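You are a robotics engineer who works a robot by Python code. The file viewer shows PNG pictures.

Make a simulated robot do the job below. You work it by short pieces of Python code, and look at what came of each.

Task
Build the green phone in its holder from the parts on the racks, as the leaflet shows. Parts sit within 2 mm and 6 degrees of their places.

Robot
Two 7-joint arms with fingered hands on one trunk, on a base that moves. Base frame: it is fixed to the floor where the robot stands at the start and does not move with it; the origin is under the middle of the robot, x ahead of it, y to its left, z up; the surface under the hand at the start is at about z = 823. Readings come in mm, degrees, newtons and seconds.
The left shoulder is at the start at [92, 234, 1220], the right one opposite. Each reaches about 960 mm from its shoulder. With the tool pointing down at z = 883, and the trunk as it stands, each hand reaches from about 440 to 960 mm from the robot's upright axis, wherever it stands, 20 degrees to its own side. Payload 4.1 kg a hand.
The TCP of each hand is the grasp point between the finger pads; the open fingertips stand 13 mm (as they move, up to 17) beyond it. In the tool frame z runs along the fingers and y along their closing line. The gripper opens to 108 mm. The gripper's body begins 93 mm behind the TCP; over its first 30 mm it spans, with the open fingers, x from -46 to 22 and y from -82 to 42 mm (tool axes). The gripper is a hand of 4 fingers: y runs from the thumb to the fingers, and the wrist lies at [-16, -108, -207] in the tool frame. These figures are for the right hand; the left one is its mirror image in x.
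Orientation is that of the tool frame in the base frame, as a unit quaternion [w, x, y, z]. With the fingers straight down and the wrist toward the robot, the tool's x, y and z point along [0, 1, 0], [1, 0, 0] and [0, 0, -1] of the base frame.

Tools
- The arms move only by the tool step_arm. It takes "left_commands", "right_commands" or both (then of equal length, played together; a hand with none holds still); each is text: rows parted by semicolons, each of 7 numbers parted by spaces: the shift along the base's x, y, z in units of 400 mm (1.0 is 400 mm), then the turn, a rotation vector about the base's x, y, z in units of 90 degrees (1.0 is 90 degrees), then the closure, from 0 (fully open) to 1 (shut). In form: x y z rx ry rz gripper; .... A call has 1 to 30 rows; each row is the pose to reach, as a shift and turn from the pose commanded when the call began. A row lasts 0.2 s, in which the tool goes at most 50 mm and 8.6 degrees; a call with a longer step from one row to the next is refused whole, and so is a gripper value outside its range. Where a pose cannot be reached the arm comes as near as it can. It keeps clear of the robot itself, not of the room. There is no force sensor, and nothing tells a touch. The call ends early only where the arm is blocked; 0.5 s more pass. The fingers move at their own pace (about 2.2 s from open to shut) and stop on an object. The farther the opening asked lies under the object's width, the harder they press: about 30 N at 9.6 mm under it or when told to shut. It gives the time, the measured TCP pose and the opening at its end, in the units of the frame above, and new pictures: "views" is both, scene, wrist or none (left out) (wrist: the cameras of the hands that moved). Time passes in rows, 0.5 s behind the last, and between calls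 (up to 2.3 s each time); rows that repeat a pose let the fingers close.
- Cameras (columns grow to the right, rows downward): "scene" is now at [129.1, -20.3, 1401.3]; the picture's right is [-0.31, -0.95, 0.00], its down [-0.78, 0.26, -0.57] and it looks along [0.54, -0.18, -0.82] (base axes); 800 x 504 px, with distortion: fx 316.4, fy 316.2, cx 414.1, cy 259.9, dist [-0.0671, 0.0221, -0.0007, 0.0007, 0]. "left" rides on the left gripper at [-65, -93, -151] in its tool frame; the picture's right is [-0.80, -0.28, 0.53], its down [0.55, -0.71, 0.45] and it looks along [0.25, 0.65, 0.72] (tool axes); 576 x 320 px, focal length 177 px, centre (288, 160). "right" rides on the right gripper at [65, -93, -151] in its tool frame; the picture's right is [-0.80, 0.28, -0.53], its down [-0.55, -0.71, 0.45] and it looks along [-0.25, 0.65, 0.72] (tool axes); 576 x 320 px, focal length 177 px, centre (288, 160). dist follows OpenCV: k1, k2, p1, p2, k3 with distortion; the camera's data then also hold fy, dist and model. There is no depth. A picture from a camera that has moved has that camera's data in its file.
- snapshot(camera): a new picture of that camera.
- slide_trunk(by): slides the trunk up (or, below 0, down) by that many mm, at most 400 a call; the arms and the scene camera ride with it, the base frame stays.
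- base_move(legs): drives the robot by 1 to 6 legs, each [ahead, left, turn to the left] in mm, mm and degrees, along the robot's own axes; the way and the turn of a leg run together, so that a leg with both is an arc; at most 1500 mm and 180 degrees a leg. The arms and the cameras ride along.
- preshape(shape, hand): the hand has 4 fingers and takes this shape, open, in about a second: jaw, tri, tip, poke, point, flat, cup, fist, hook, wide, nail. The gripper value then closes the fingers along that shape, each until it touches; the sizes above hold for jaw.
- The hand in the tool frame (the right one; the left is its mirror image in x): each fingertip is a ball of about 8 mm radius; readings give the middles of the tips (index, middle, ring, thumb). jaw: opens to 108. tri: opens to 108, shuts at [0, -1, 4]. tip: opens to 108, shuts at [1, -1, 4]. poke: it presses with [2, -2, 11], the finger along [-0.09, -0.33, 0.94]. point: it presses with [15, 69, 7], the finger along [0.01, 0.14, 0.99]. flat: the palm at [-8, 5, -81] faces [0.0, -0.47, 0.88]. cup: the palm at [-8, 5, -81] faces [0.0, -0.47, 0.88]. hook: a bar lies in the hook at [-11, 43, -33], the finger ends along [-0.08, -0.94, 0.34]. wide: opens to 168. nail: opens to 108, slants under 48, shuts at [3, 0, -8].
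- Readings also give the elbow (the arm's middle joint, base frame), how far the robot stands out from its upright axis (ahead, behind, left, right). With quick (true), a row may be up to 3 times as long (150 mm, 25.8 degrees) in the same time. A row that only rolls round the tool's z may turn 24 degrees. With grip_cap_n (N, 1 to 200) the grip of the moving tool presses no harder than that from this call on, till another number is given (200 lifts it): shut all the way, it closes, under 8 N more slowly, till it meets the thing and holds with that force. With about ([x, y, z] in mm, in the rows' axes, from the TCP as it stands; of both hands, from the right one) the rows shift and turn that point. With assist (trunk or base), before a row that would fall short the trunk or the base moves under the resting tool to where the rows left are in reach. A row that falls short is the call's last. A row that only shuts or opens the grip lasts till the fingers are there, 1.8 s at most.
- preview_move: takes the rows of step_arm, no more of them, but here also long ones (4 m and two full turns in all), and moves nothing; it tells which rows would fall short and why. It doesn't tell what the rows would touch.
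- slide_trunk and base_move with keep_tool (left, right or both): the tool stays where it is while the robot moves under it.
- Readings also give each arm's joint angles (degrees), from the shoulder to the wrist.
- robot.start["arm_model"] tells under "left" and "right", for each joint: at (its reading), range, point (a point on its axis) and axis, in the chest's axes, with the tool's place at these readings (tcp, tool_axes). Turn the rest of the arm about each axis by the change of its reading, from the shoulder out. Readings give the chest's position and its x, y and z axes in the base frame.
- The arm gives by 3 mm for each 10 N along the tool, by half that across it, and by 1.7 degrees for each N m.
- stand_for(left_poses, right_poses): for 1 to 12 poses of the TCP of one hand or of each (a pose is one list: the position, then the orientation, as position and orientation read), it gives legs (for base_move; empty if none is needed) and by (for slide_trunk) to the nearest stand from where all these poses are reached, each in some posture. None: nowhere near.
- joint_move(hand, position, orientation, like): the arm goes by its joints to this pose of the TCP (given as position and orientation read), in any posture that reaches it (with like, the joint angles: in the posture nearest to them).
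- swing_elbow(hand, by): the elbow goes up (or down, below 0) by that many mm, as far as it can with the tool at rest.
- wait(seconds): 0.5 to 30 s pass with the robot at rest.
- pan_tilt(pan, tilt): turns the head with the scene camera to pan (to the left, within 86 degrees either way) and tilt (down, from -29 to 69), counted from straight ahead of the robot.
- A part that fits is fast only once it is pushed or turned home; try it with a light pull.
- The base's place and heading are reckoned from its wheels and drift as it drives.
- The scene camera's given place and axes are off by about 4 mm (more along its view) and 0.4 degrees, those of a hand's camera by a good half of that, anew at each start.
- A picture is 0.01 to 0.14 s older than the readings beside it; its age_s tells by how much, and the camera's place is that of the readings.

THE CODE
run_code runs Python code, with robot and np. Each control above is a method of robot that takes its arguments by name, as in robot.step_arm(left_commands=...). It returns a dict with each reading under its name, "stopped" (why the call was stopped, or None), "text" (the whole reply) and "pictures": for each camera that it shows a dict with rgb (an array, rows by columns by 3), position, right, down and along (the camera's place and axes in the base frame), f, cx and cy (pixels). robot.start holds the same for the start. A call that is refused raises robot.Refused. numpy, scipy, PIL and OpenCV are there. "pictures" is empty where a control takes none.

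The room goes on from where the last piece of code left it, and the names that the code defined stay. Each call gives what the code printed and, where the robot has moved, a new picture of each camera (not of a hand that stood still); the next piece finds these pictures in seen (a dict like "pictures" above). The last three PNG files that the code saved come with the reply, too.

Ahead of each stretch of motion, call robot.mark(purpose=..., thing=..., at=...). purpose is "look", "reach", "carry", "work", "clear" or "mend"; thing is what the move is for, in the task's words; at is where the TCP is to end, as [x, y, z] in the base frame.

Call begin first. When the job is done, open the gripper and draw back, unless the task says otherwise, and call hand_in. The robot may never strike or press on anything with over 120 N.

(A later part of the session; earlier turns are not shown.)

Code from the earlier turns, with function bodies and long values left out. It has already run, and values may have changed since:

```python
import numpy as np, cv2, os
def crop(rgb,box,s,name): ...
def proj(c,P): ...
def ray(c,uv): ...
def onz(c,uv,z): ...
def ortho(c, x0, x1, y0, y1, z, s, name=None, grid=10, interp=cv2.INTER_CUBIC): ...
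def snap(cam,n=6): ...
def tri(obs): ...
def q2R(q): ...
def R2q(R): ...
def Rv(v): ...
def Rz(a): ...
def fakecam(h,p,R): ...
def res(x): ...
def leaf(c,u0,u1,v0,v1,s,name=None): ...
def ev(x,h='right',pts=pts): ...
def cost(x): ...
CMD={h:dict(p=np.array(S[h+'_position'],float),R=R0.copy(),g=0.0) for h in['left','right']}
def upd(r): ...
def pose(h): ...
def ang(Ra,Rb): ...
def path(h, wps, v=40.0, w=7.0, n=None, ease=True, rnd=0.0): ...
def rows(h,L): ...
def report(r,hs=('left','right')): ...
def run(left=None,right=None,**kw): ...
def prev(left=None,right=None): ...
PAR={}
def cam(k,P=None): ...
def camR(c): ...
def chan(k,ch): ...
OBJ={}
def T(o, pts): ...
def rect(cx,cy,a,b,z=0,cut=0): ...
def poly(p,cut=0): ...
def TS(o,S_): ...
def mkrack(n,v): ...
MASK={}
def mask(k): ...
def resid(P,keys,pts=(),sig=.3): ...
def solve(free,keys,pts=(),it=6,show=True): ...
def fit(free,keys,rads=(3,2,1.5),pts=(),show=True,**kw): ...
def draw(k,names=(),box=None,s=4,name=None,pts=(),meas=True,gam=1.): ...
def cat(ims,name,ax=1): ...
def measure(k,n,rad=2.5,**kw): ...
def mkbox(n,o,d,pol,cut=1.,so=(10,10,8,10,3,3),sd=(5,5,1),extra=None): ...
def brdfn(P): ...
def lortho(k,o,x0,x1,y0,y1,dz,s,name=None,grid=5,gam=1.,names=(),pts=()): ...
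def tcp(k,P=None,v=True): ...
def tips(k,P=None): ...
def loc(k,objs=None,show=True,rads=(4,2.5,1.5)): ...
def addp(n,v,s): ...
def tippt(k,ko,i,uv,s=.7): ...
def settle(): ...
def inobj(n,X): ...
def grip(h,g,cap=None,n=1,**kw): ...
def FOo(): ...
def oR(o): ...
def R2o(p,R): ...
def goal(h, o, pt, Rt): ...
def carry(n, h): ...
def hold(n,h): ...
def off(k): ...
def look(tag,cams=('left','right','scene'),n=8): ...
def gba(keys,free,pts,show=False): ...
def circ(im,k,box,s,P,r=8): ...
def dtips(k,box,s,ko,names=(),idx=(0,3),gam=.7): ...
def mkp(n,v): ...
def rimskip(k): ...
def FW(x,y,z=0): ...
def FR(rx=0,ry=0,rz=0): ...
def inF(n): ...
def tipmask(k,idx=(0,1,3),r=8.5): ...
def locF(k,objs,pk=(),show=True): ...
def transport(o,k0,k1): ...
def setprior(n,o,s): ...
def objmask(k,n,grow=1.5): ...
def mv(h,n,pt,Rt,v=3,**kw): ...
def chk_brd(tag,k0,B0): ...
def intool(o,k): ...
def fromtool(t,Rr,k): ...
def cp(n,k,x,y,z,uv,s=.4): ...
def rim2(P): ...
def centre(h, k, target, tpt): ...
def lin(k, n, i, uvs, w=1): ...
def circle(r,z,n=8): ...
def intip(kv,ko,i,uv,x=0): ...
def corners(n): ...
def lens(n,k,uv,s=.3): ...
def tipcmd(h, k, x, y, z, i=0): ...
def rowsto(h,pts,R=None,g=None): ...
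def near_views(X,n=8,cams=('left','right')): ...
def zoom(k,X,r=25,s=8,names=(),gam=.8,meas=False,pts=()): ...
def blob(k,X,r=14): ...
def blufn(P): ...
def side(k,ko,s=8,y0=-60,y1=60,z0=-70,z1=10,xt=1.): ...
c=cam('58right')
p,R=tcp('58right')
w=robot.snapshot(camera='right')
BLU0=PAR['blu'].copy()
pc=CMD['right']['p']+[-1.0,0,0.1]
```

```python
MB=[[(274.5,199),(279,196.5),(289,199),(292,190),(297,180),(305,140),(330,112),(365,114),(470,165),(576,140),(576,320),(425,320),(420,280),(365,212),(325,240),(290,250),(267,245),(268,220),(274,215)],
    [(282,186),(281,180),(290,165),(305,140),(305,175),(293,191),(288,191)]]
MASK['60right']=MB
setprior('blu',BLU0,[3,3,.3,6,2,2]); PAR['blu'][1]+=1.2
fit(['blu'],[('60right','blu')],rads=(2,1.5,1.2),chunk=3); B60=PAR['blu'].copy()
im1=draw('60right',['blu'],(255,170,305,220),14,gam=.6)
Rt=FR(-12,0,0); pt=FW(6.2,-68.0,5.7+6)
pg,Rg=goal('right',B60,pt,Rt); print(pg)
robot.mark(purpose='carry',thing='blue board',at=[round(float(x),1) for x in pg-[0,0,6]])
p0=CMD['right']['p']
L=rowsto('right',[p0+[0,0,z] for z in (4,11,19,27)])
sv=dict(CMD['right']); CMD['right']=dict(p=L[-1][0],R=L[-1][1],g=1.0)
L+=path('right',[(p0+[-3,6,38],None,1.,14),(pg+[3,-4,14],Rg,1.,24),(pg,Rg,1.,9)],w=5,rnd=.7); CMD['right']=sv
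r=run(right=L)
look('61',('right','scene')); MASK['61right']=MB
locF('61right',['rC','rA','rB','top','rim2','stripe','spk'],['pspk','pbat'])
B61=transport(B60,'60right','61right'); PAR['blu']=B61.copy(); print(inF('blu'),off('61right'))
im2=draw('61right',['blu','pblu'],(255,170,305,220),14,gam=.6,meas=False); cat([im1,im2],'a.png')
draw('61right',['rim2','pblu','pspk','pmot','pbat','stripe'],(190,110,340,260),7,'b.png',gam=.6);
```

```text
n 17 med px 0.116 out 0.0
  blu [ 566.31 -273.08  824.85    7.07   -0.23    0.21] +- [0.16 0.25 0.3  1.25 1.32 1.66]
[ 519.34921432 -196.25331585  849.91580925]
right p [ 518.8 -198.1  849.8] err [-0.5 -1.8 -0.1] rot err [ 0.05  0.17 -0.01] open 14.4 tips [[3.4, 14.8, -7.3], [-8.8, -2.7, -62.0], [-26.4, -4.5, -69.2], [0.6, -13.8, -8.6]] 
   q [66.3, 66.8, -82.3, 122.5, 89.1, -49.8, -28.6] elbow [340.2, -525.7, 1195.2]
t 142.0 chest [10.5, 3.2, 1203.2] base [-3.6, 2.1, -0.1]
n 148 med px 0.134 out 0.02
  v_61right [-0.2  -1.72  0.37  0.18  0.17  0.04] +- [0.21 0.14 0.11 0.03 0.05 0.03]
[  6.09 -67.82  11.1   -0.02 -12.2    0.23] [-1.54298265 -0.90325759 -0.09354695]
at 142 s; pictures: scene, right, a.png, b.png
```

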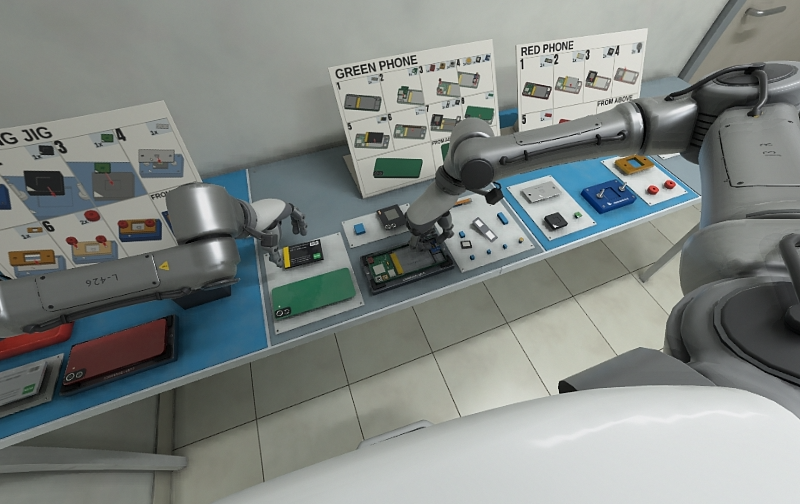

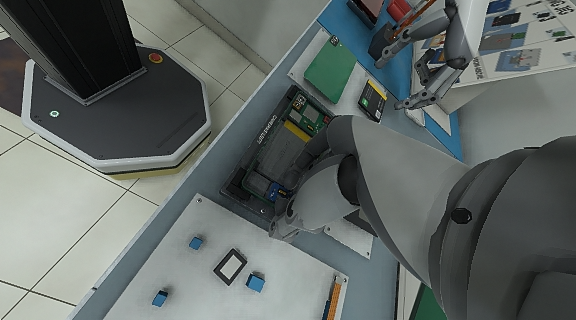

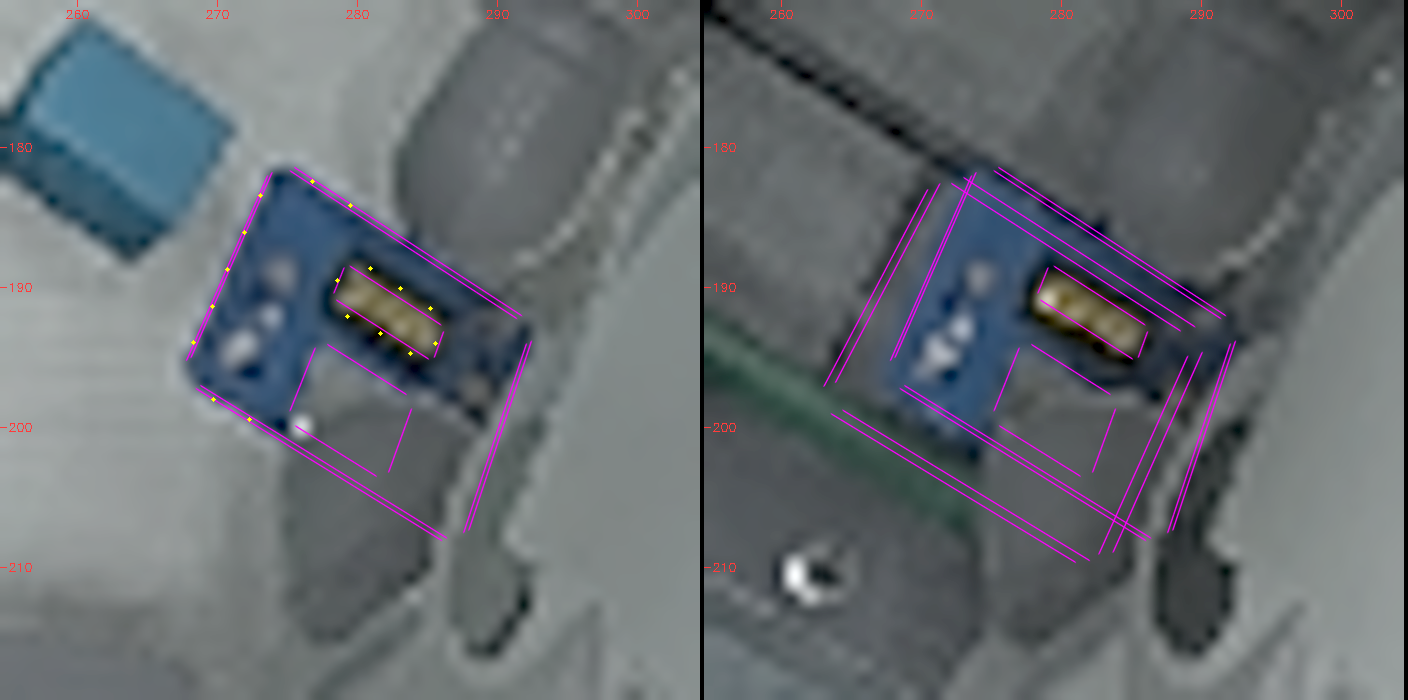

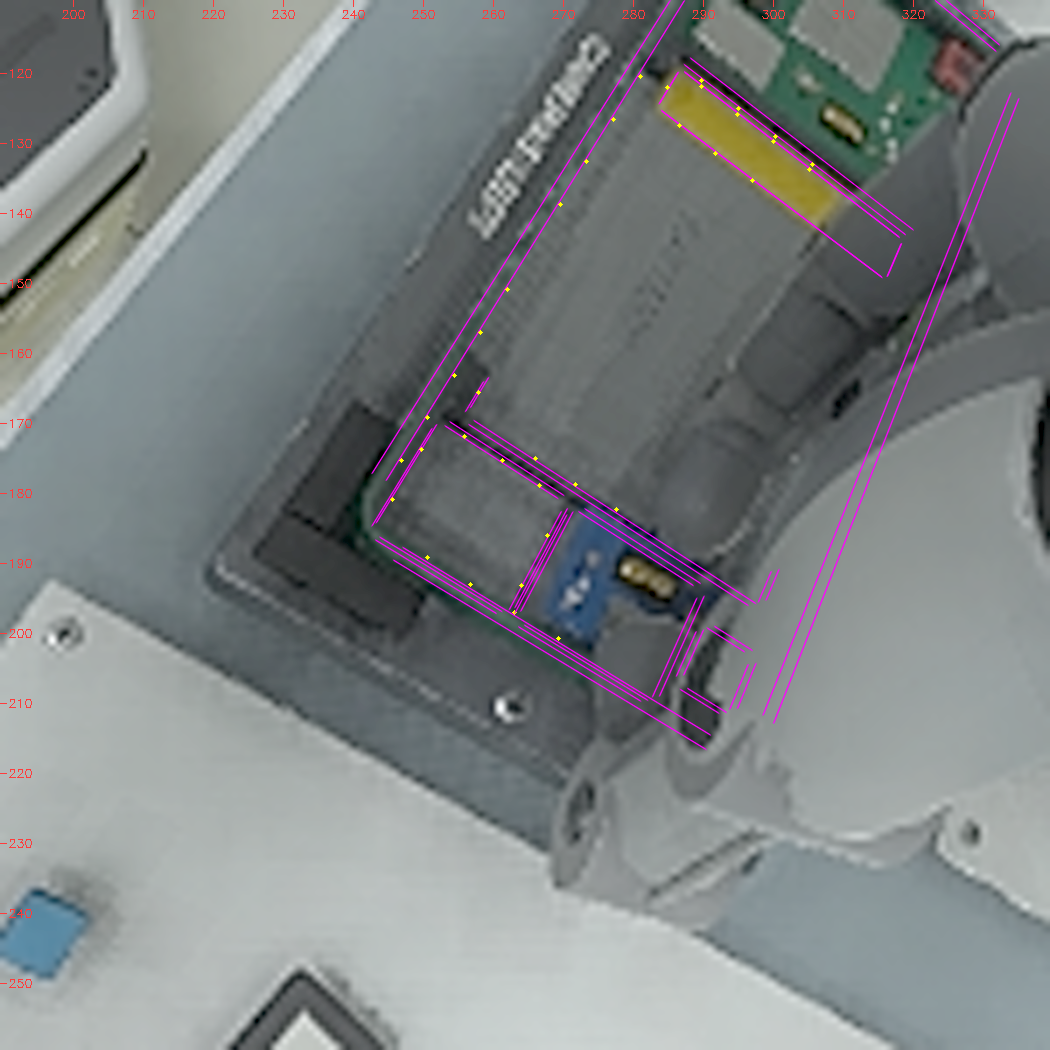

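```python
OBJ['blu']=(blufn,[('b',1)]*8+[('y',1)]*4+[('R',1)]*3+[None])
out=[]
for k,B in(('60right',B60),('61right',B61)):
    setprior('blu',B,[1,1,.4,3,2,2] if k=='61right' else [1,1,.1,3,1,1])
    fit(['blu'],[(k,'blu')],rads=(1.5,1.2),chunk=3,thr=2); out.append(draw(k,['blu'],(255,170,305,220),14,gam=.6))
    print(k,intool(PAR['blu'],k)[0].round(2),inF('blu'))
    if k=='60right': B60b=PAR['blu'].copy()
print(corners('blu')); print(inobj('frm',tips('61right')[[0,3]]).round(1))
cat(out,'a.png');
```

```text
n 17 med px 0.244 out 0.0
  blu [ 566.29 -273.08  824.84    6.65   -0.47    0.18] +- [0.13 0.17 0.1  1.14 0.87 0.95]
60right [3.24 1.55 0.68] [  53.29 -147.79  -12.91    3.3    -0.47    0.18]
n 17 med px 0.137 out 0.0
  blu [ 514.16 -196.3   848.85    5.38  -12.11   -1.7 ] +- [0.17 0.2  0.39 1.08 1.36 1.69]
61right [3.58 1.28 0.74] [  5.73 -68.09  11.1    2.03 -12.11  -1.7 ]
[[ -6.5 -78.5  12.1]
 [ -7.1 -58.9   7.9]
 [ 18.6 -77.5  12.9]
 [ 18.  -58.    8.7]]
[[  5.8 -53.2  16.1]
 [  8.8 -80.9  23.3]]
at 142 s; pictures: a.png
```

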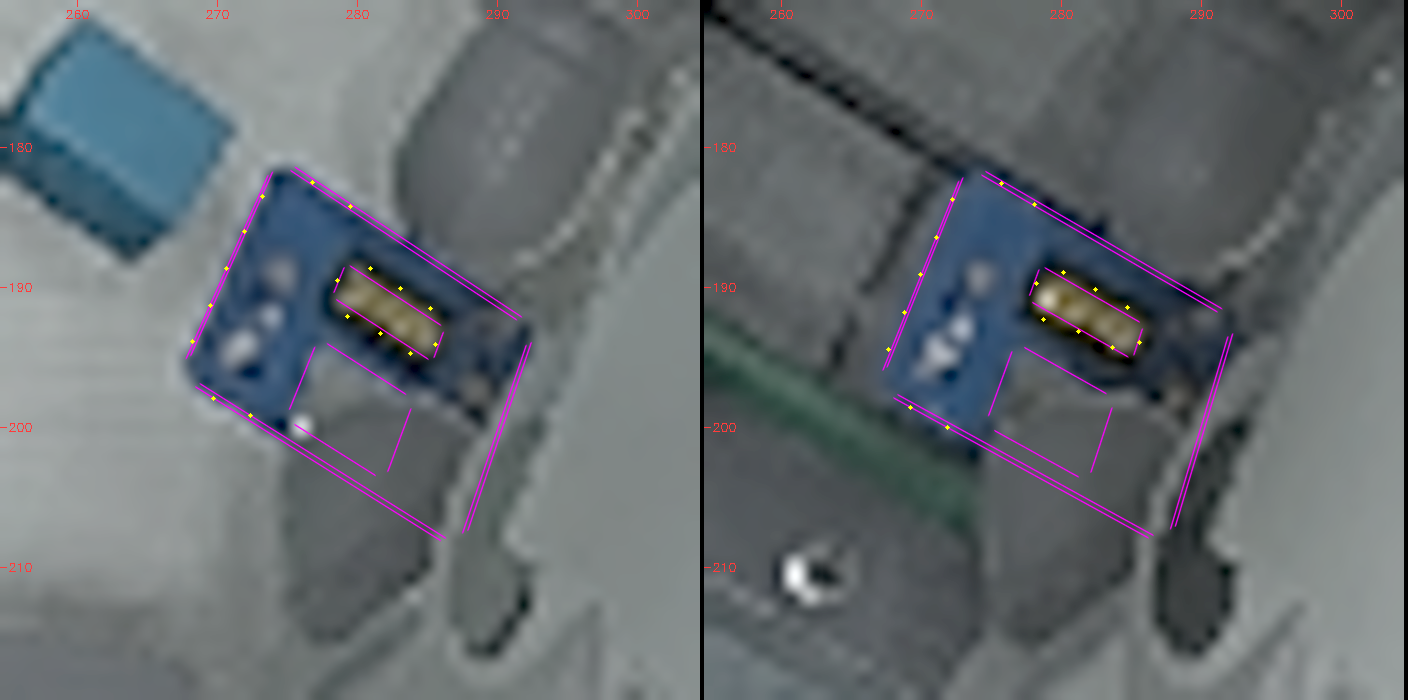

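```python
B61=R2o(FW(5.9,-67.95,11.0),FR(-12.2,-.7,1.0)); 
pg,Rg=goal('right',B61,FW(6.2,-67.95,5.6),FR(-12.2,0,0))
r=run(right=[(pg+[0,0,z],Rg,1.0) for z in (3.6,2,.8,0)])
look('62',('right',)); MASK['62right']=MB
locF('62right',['rC','rA','rB','top','rim2','stripe','spk'],['pspk','pbat'])
B62=transport(B61,'61right','62right'); PAR['blu']=B62.copy(); print(inF('blu'),off('62right'))
setprior('blu',B62,[1,1,.4,3,2,2]); fit(['blu'],[('62right','blu')],rads=(1.5,1.2),chunk=3,thr=2); print(inF('blu'),corners('blu'))
cat([draw('61right',[],(255,170,305,220),14,gam=.6),draw('62right',[],(255,170,305,220),14,gam=.6)],'a.png')
draw('62right',['blu','pblu'],(255,170,305,220),14,'b.png',gam=.6);
```

```text
right p [ 518.5 -196.8  846. ] err [-1.1 -0.5  1.5] rot err [0.29 0.28 0.05] open 14.4 tips [[3.4, 14.8, -7.3], [-8.8, -2.7, -62.0], [-26.4, -4.5, -69.2], [1.1, -15.1, -9.0]] 
   q [65.8, 66.4, -82.3, 121.8, 89.0, -49.5, -28.0] elbow [341.1, -524.6, 1192.6]
t 143.1 chest [10.2, 3.2, 1203.3] base [-3.6, 2.1, -0.1]
n 150 med px 0.109 out 0.05
  v_62right [ 0.61 -0.37  0.82 -0.02  0.01 -0.03] +- [0.2  0.14 0.1  0.03 0.05 0.03]
[  5.9  -67.63   5.85   0.08 -11.81  -0.05] [-1.85524226 -0.61738217  0.15722887]
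n 17 med px 0.12 out 0.0
  blu [ 514.19 -196.39  843.6     4.46  -10.85   -1.48] +- [0.17 0.2  0.39 1.08 1.37 1.7 ]
[  5.76 -68.19   5.85   1.11 -10.85  -1.48] [[ -6.6 -78.4   6.7]
 [ -7.  -58.8   2.9]
 [ 18.5 -77.9   7.4]
 [ 18.2 -58.2   3.6]]
at 143 s; pictures: scene, right, a.png, b.png
```

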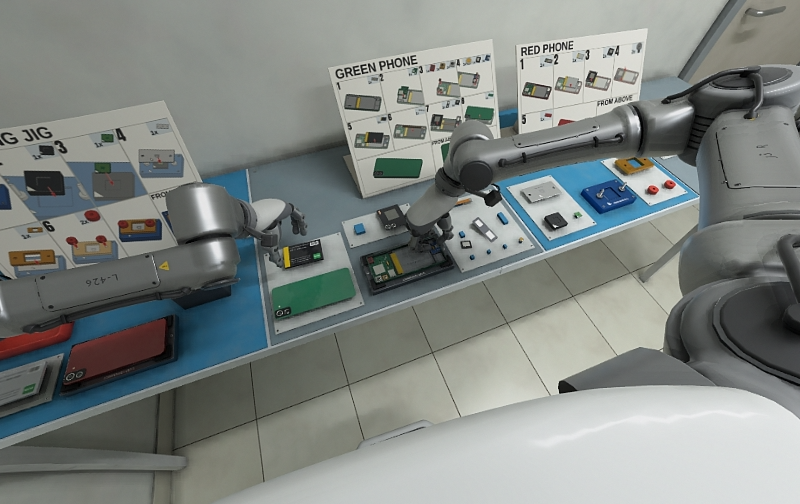

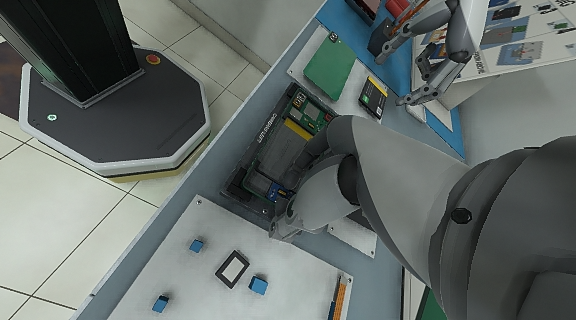

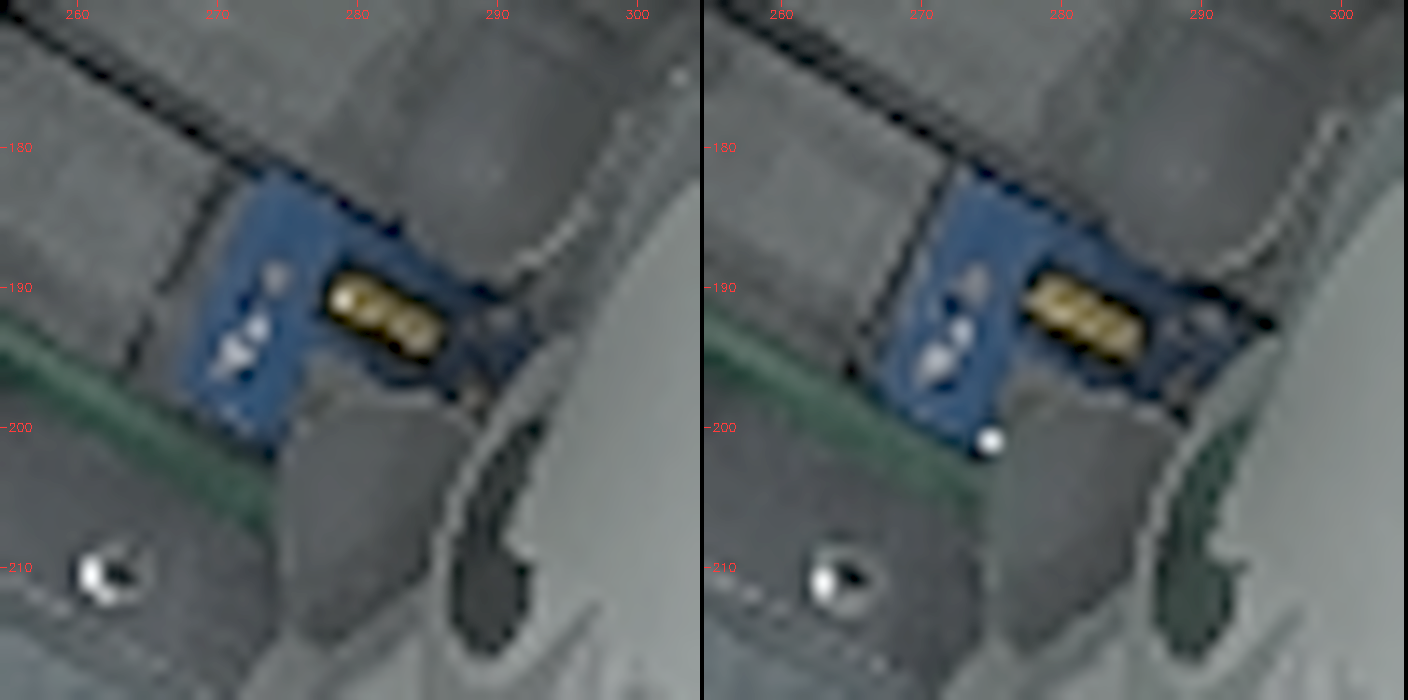

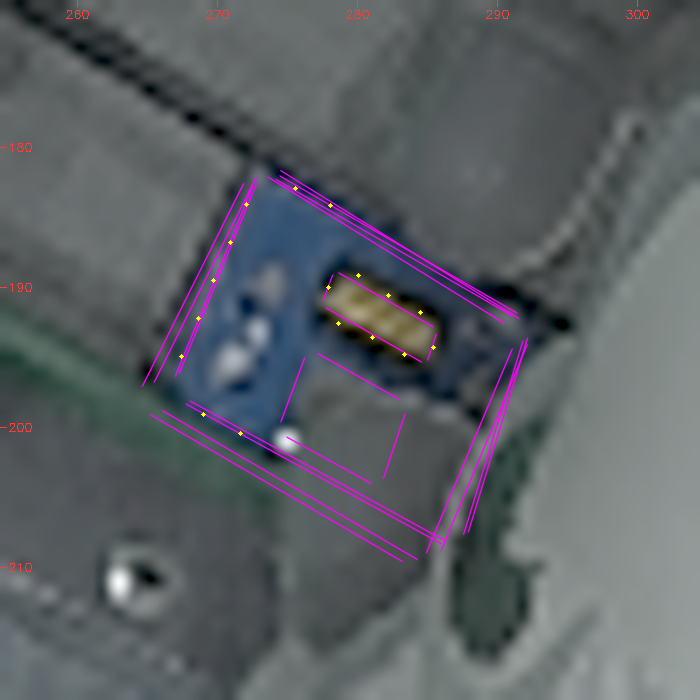

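```python
pg=CMD['right']['p']+FR()@np.array([.42,.08,-.2]); Rg=Rz(-.4)@CMD['right']['R']
r=run(right=[(pg,Rg,1.0)]*2)
robot.mark(purpose='clear',thing='blue board',at=[round(float(x),1) for x in pg])
r=grip('right',1-25/108)
look('63',('right',)); MASK['63right']=MASK['3right']
locF('63right',['rC','rA','rB','top','rim2','stripe','spk'],['pspk','pbat'])
PAR['blu']=R2o(FW(6.2,-68.1,.9),FR())
cat([draw('63right',[],(255,170,305,220),14,gam=.6),draw('63right',['blu'],(255,170,305,220),14,gam=.6)],'a.png');
```

```text
right p [ 518.7 -196.6  845.8] err [-1.4 -0.4  1.5] rot err [ 0.07 -0.01 -0.09] open 14.6 tips [[3.4, 14.8, -7.3], [-8.8, -2.7, -62.0], [-26.4, -4.5, -69.2], [1.1, -15.1, -9.0]] 
   q [65.7, 66.4, -82.5, 122.2, 87.9, -49.3, -26.9] elbow [341.1, -524.6, 1192.6]
t 143.6 chest [10.2, 3.2, 1203.3] base [-3.6, 2.1, -0.1]
right p [ 518.4 -197.2  845.1] err [-1.7 -1.   0.8] rot err [ 0.07 -0.13 -0.08] open 24.2 tips [[1.8, 20.4, -6.4], [-9.7, -2.8, -55.7], [-27.3, -5.5, -63.7], [0.1, -20.5, -9.4]] 
   q [65.6, 66.4, -82.5, 122.2, 87.7, -49.2, -26.7] elbow [342.8, -522.6, 1188.7]
t 145.1 chest [10.4, 3.2, 1203.2] base [-3.6, 2.1, -0.1]
n 151 med px 0.111 out 0.02
  v_63right [-0.31 -0.61  1.69  0.12  0.15  0.11] +- [0.2  0.13 0.1  0.03 0.05 0.03]
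at 145 s; pictures: scene, right, a.png
```

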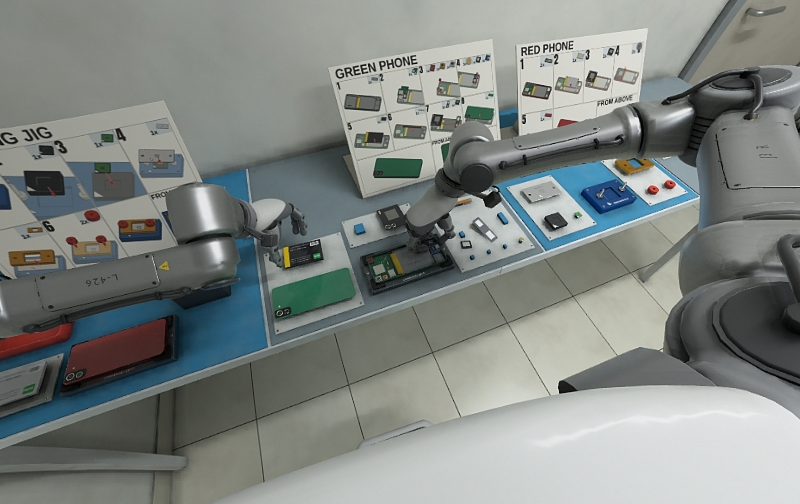

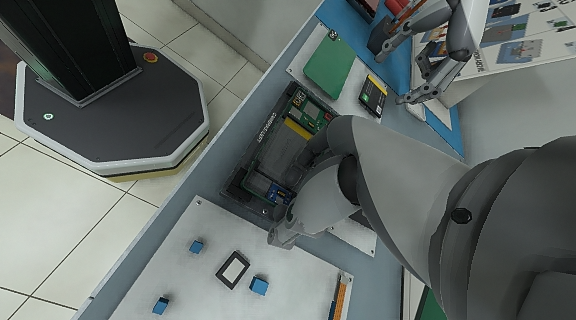

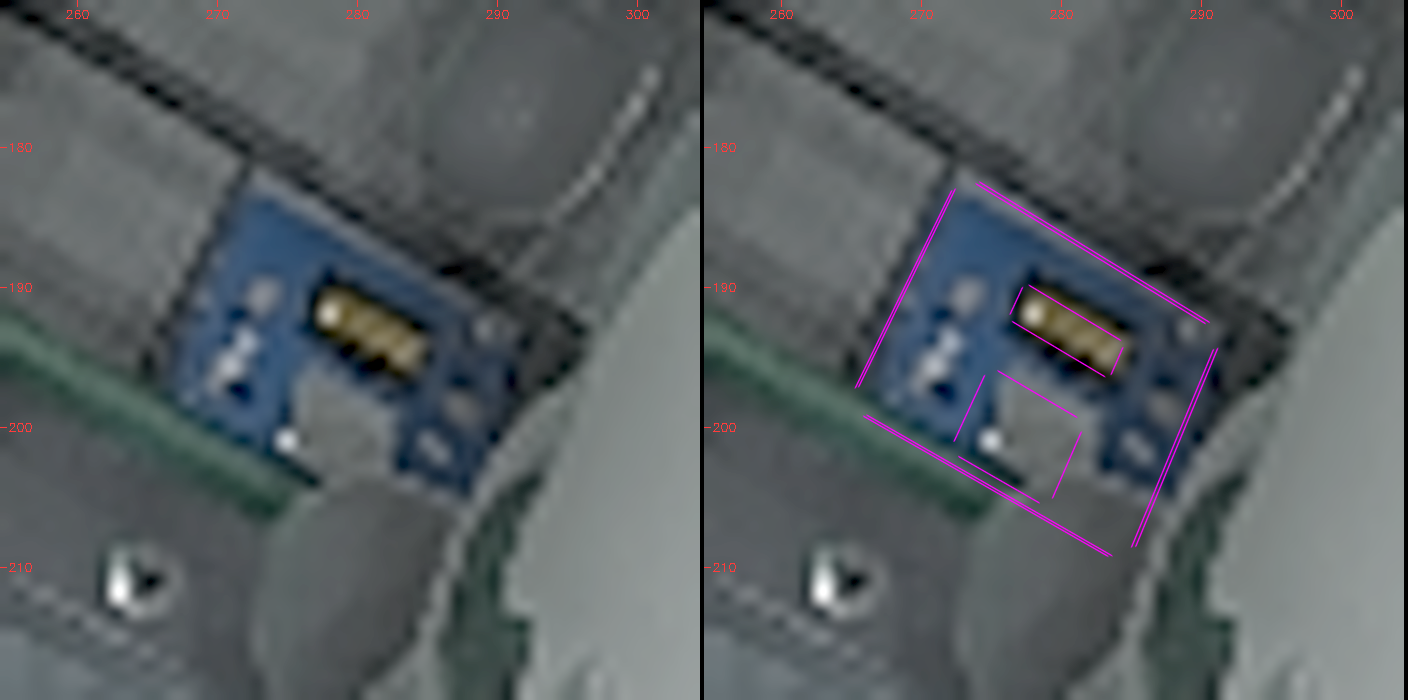

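```python
MASK['63right']=[[(275,205),(281,203),(288,206),(292,197),(297,180),(305,140),(330,112),(365,114),(470,165),(576,140),(576,320),(425,320),(420,280),(365,212),(325,240),(290,250),(267,245),(268,220),(272,212)],[(284,184),(283,176),(290,165),(305,140),(305,175),(294,187),(288,187)]]
OBJ['blu']=(blufn,[('b',1)]*8+[('y',1)]*4+[('b',-1)]*3+[None])
for tilt in (-16,-8,0):
    setprior('blu',R2o(FW(6.2,-68.8,.8+10*np.sin(np.radians(-tilt))),FR(tilt,0,0)),[2,2,.15,4,.5,1])
    fit(['blu'],[('63right','blu')],rads=(2,1.5,1.2),chunk=3,thr=2); print(tilt,inF('blu'),corners('blu').tolist())
    if tilt==-16: im1=draw('63right',['blu'],(255,170,305,220),14,gam=.6); B63=PAR['blu'].copy()
    if tilt==0: im2=draw('63right',['blu'],(255,170,305,220),14,gam=.6)
cat([im1,im2],'a.png'); print(inobj('frm',tips('63right')[[0,3]]).round(1),inobj('frm',tips('62right')[[0,3]]).round(1))
```

```text
n 27 med px 0.219 out 0.0
  blu [ 514.52 -196.66  841.32    3.94  -15.72   -0.86] +- [0.12 0.11 0.15 0.86 0.46 0.84]
-16 [  6.07 -68.47   3.57   0.59 -15.72  -0.86] [[-6.4, -78.5, 5.4], [-6.6, -59.2, -0.0], [18.7, -78.1, 5.8], [18.6, -58.9, 0.4]]
n 27 med px 0.238 out 0.04
  blu [ 514.93 -196.4   839.94    3.58   -8.33   -0.27] +- [0.12 0.11 0.15 0.91 0.47 0.86]
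-8 [  6.5  -68.24   2.18   0.24  -8.33  -0.27] [[-6.0, -78.3, 2.9], [-6.1, -58.5, -0.0], [19.1, -78.2, 3.0], [19.0, -58.4, 0.1]]
n 23 med px 0.301 out 0.0
  blu [ 515.34 -196.12  838.55    6.44   -0.34   -0.41] +- [0.13 0.13 0.15 1.09 0.49 0.88]
0 [  6.91 -67.98   0.79   3.09  -0.34  -0.41] [[-5.1, -78.7, 0.0], [-6.2, -58.7, -0.1], [20.0, -77.3, 0.2], [18.9, -57.3, 0.1]]
[[  8.1 -47.2   7.9]
 [  9.1 -86.6  19.3]] [[  6.1 -52.9  11.1]
 [  8.2 -81.9  18.8]]
at 145 s; pictures: a.png
```

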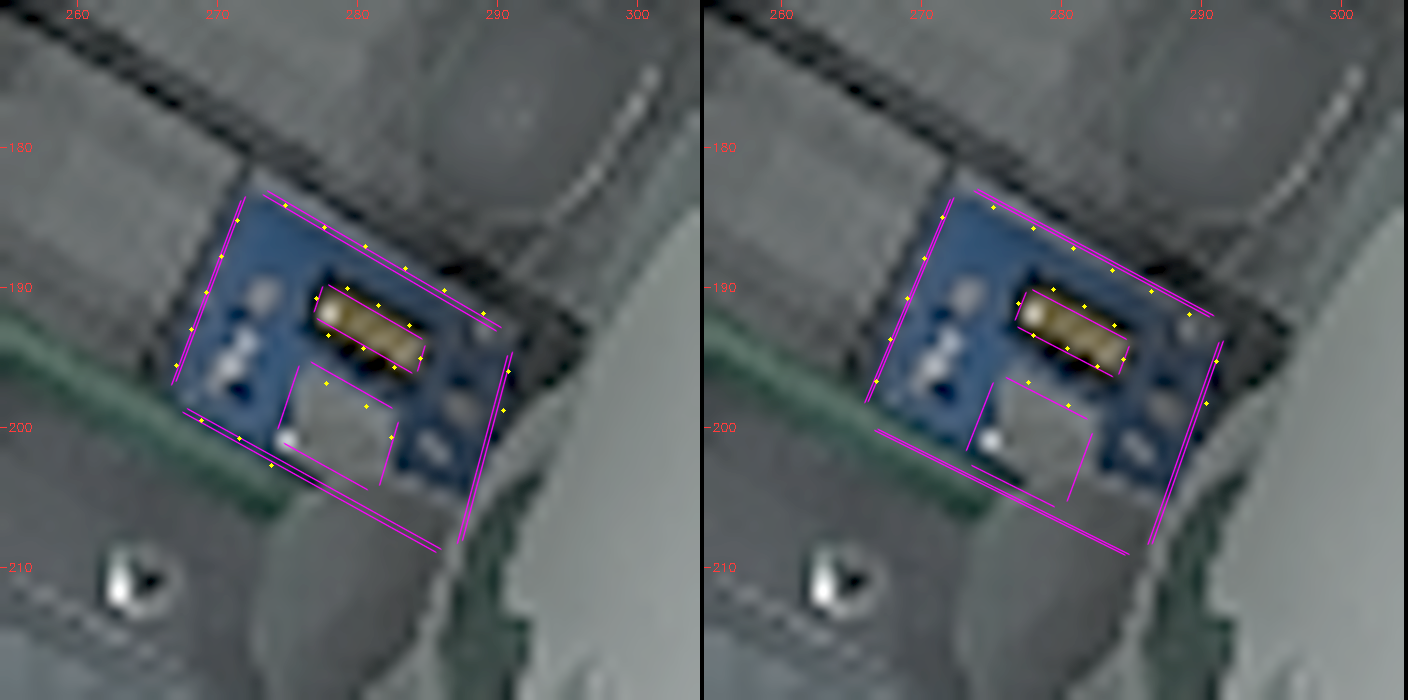

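```python
k='63right'; pa,Ra=tcp(k); th=Ra.T@(tips(k)[3]-pa); o_=off(k)
def thumbpose(x,y,z,dt):
    dR=FR()@Rv([dt,0,0])@FR().T
    return (FW(x,y,z)-dR@Ra@th-o_, dR@CMD['right']['R'], CMD['right']['g'])
L=[thumbpose(8.8,-85.6,18.2,3),thumbpose(8.3,-84.3,17.0,6),thumbpose(8.0,-83,16.6,6),thumbpose(7.9,-82.1,16.3,6),thumbpose(7.9,-81.6,16.2,6)]
robot.mark(purpose='work',thing='blue board',at=[round(float(x),1) for x in L[-1][0]])
r=run(right=L)
look('64',('right',)); MASK['64right']=MASK['62right']
locF('64right',['rC','rA','rB','top','rim2','stripe','spk'],['pspk','pbat'])
PAR['blu']=R2o(FW(6.2,-68.1,.8),FR()); print(inobj('frm',tips('64right')[[0,3]]).round(1),off('64right'))
cat([draw('64right',[],(250,172,300,222),14,gam=.6),draw('64right',['blu'],(250,172,300,222),14,gam=.6)],'a.png');
```

```text
right p [ 516.1 -190.8  843.3] err [-2.4 -0.9  0.2] rot err [-0.31  0.22 -0.03] open 25.3 tips [[1.8, 19.4, -7.3], [-8.8, -3.7, -50.5], [-27.8, -6.3, -59.8], [0.4, -20.7, -9.1]] 
   q [63.5, 67.6, -80.3, 121.3, 93.3, -45.7, -32.6] elbow [332.9, -530.0, 1185.1]
t 146.4 chest [10.3, 3.0, 1203.3] base [-3.6, 2.1, -0.1]
n 150 med px 0.106 out 0.01
  v_64right [-0.74 -0.38  1.03  0.   -0.01  0.04] +- [0.19 0.13 0.1  0.03 0.05 0.03]
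[[  6.8 -43.3  11.2]
 [  7.6 -83.   17.3]] [-2.12164736 -1.56981344  0.61960495]
at 146 s; pictures: scene, right, a.png
```

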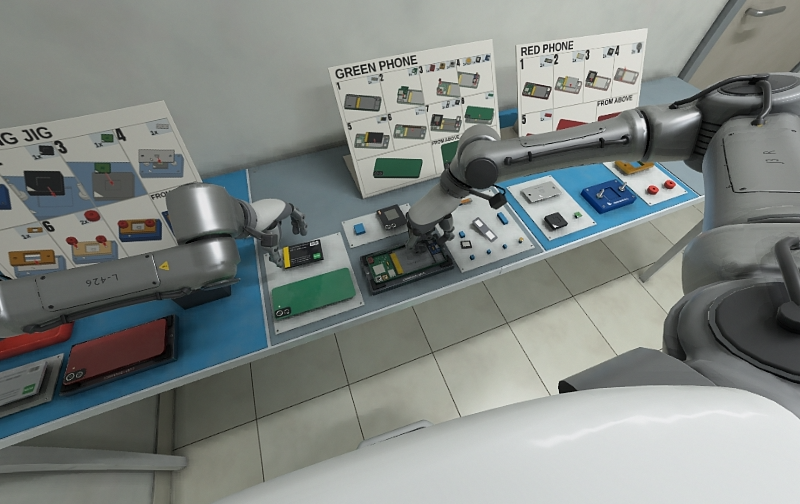

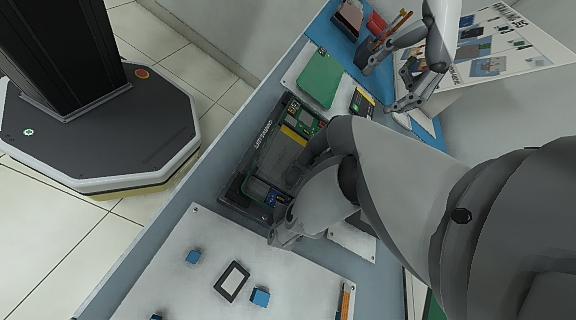

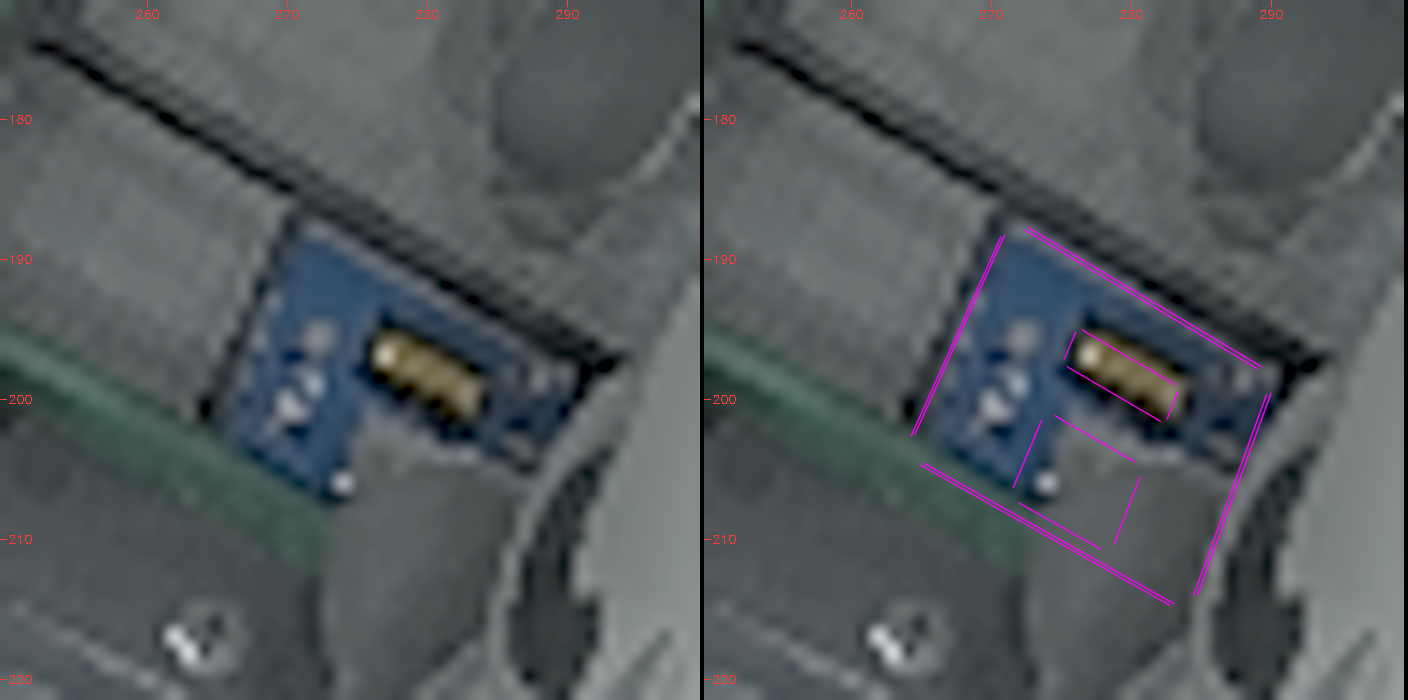

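```python
MASK['64right']=[[(274.5,205),(279,203),(287,205),(292,197),(297,180),(305,140),(330,112),(365,114),(470,165),(576,140),(576,320),(425,320),(420,280),(365,212),(325,240),(290,250),(267,245),(268,220),(272,212)],[(284,184),(283,176),(290,165),(305,140),(305,175),(294,187),(288,187)]]
ims=[]
for tilt in (-16,-8):
    setprior('blu',R2o(FW(6.2,-68.2,.8+10*np.sin(np.radians(-tilt))),FR(tilt,0,0)),[2,2,.15,4,.5,1])
    fit(['blu'],[('64right','blu')],rads=(2,1.5,1.2),chunk=3,thr=2); print(tilt,inF('blu'),corners('blu').tolist())
    ims.append(draw('64right',['blu'],(250,172,300,222),14,gam=.6))
cat(ims,'a.png')
cat([lortho(k,PAR['frm'],-15,25,-90,-50,z,16,gam=.6) for k,z in(('63right',0.8),('64right',0.8))],'b.png');
```

```text
n 21 med px 0.144 out 0.0
  blu [ 514.49 -196.4   841.31    3.93  -15.98   -0.38] +- [0.14 0.12 0.15 0.93 0.46 0.92]
-16 [  6.05 -68.21   3.55   0.59 -15.98  -0.38] [[-6.4, -78.2, 5.5], [-6.6, -58.9, 0.0], [18.7, -77.9, 5.7], [18.5, -58.6, 0.2]]
n 21 med px 0.164 out 0.05
  blu [ 514.95 -196.36  839.94    4.93   -8.24   -0.13] +- [0.14 0.13 0.15 1.04 0.48 0.94]
-8 [  6.51 -68.2    2.18   1.59  -8.24  -0.13] [[-5.8, -78.6, 2.9], [-6.3, -58.8, 0.0], [19.4, -77.9, 2.9], [18.8, -58.1, 0.1]]
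at 146 s; pictures: a.png, b.png
```

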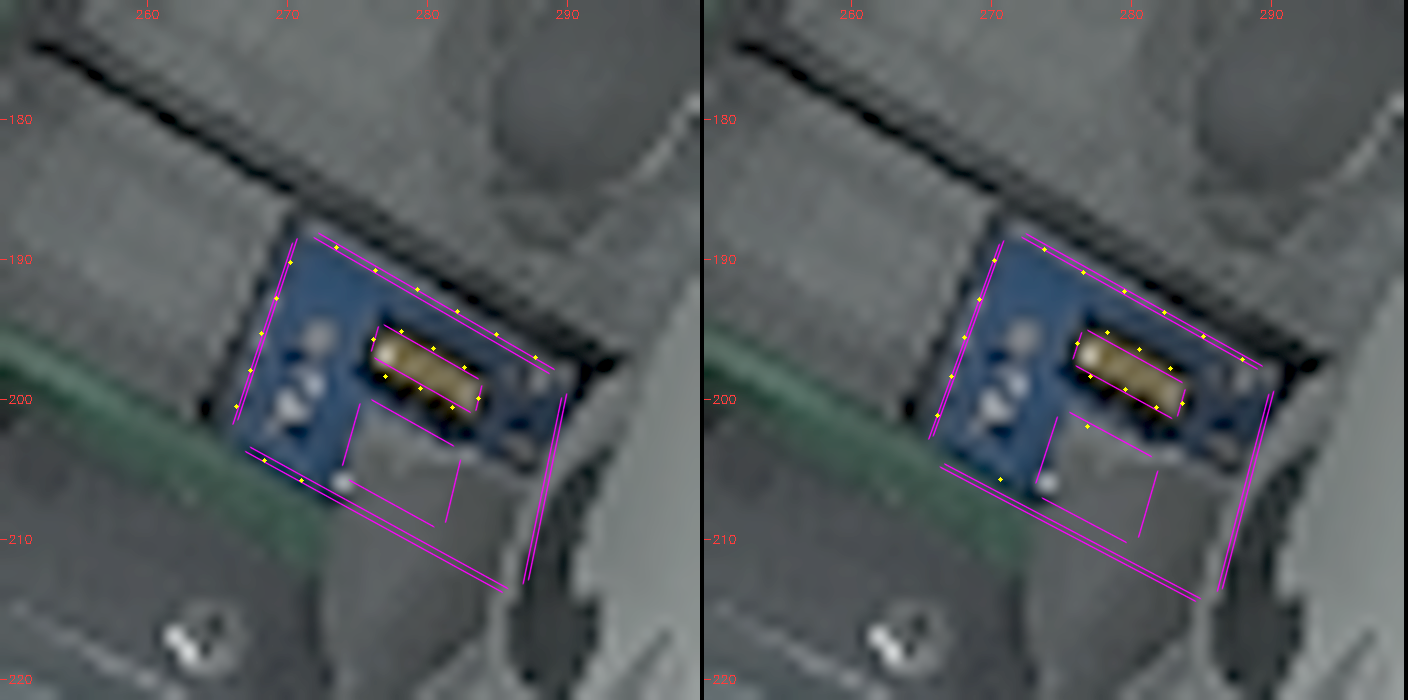

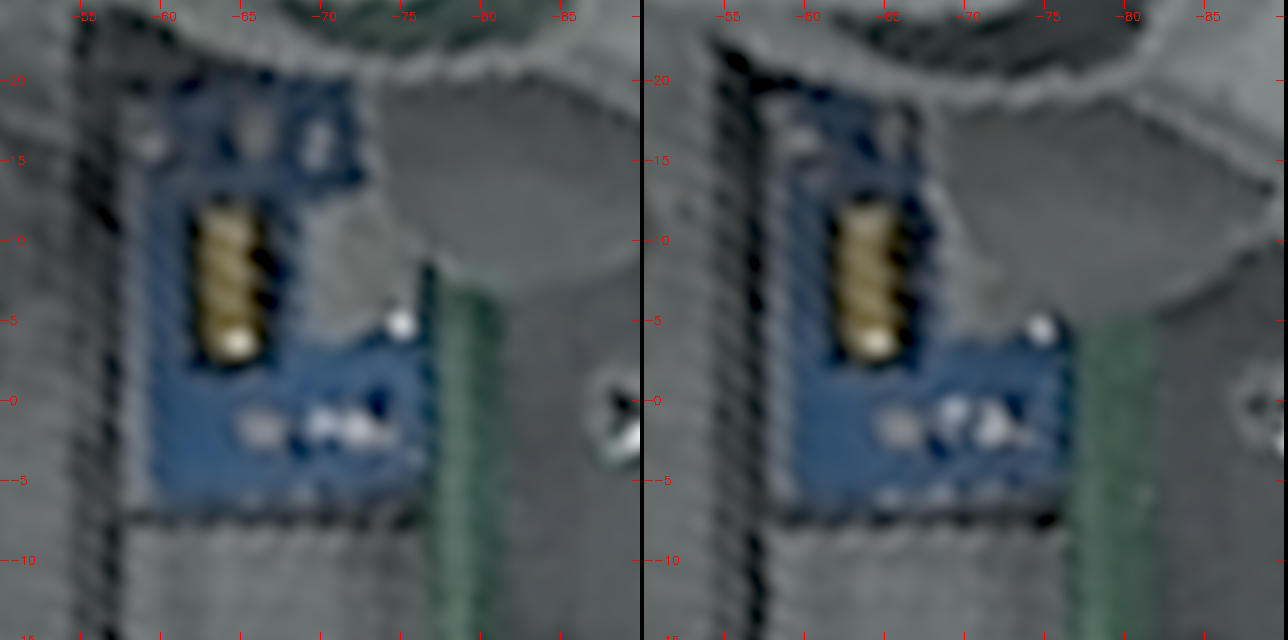

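```python
p0=CMD['right']['p']; F_=FR()
r=run(right=rowsto('right',[p0+F_@np.array(d) for d in ([0.2,.4,.4],[.3,.8,.5])]))
look('65',('right',)); MASK['65right']=MASK['64right']
locF('65right',['rC','rA','rB','top','rim2','stripe','spk'],['pspk','pbat'])
print(inobj('frm',tips('65right')[[0,3]]).round(1),off('65right'))
cat([lortho(k,PAR['frm'],-15,25,-90,-50,z,16,gam=.6) for k,z in(('64right',0.8),('65right',0.8))],'b.png');
```

```text
right p [ 516.5 -190.2  844.9] err [-2.2 -1.1  1.3] rot err [-0.31  0.22 -0.03] open 25.0 tips [[1.8, 19.4, -7.3], [-8.8, -3.7, -50.5], [-27.8, -6.3, -59.8], [0.4, -20.7, -9.1]] 
   q [63.5, 67.4, -80.3, 121.3, 93.2, -45.7, -32.4] elbow [333.4, -536.1, 1186.7]
t 147.0 chest [10.4, 3.0, 1203.2] base [-3.6, 2.1, -0.1]
n 154 med px 0.109 out 0.01
  v_65right [ 0.11  0.17 -0.02 -0.05  0.03  0.07] +- [0.19 0.13 0.1  0.03 0.05 0.03]
[[  6.8 -42.   11.5]
 [  7.6 -81.7  17.5]] [-2.4483662  -1.03493965  0.38468833]
at 147 s; pictures: scene, b.png
```

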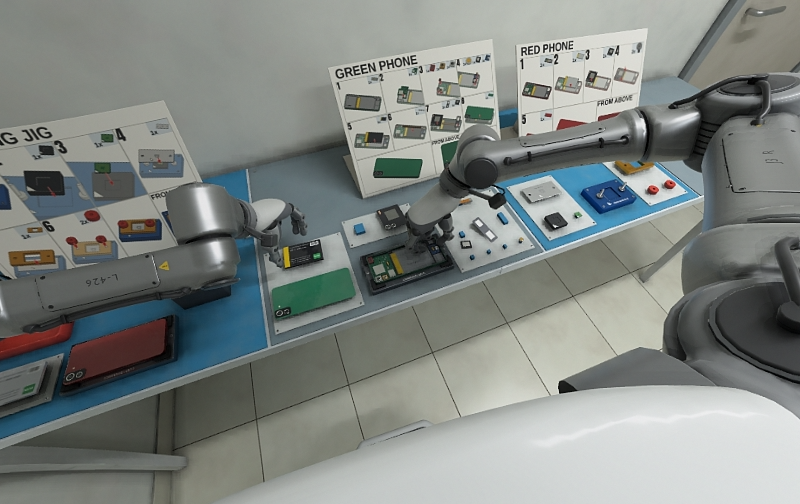

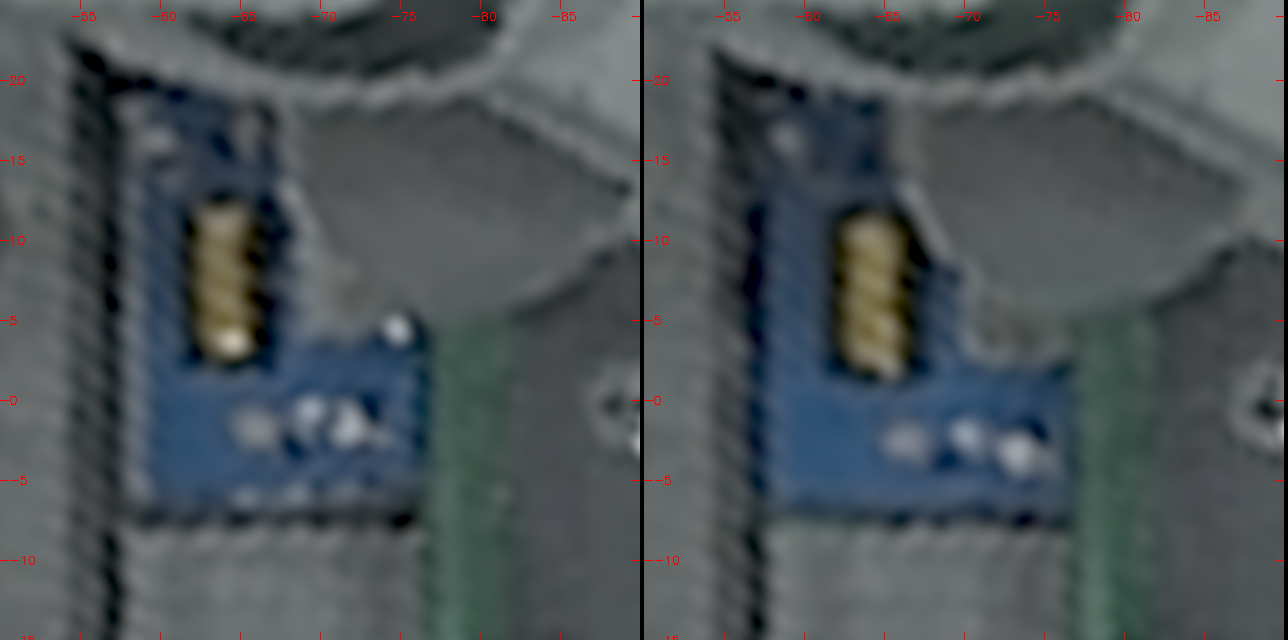

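```python
MASK['65right']=MASK['64right']+[[(277,200),(286,199),(290,205),(276,210)]]
setprior('blu',R2o(FW(6.2,-68.1,.8),FR()),[2,2,.15,4,.5,.5]); fit(['blu'],[('65right','blu')],rads=(1.5,1.2),chunk=3,thr=2); print(inF('blu'))
addp('mot',[480.55,-397.63,836.89,0,0,0],[3,3,2,.01,.1,.1]); addp('motd',[10,10,3.5,3.7],[1,.01,1.5,1])
def motfn(P):
    a,b,t,r=P['motd']; return TS(P['mot'],np.concatenate([circle(r,0,12)/[1.032,1.032,1],circle(a/2,-.2,12)/[1.032,1.032,1],circle(a/2,-t,12)/[1.032,1.032,1]]))
OBJ['mot']=(motfn,[('y',1)]*12+[None]*24)
ks=['9right','8right','35right','58right','59right','60right','43right']
fit(['mot','motd'],[(k,'mot') for k in ks[:6]],rads=(2,1.2),chunk=3,thr=2)
cat([cat([zoom(k,PAR['mot'][:3],r,s,nm) for k,r,s in [('9right',15,13),('35right',15,13),('59right',28,7),('58right',24,8)]],None) for nm in([],['mot'])],'a.png',0);
```

```text
n 16 med px 0.177 out 0.0
  blu [ 514.5  -195.59  838.54    2.02   -0.19   -0.02] +- [0.14 0.14 0.15 0.94 0.49 0.5 ]
[  6.1  -67.4    0.78  -1.33  -0.19  -0.02]
n 94 med px 0.079 out 0.0
  mot [ 480.45 -397.58  836.87   -0.     -0.      0.  ] +- [0.03 0.02 0.09 0.01 0.1  0.1 ]
  motd [10.   10.    3.5   3.28] +- [1.   0.01 1.5  0.01]
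at 147 s; pictures: a.png
```

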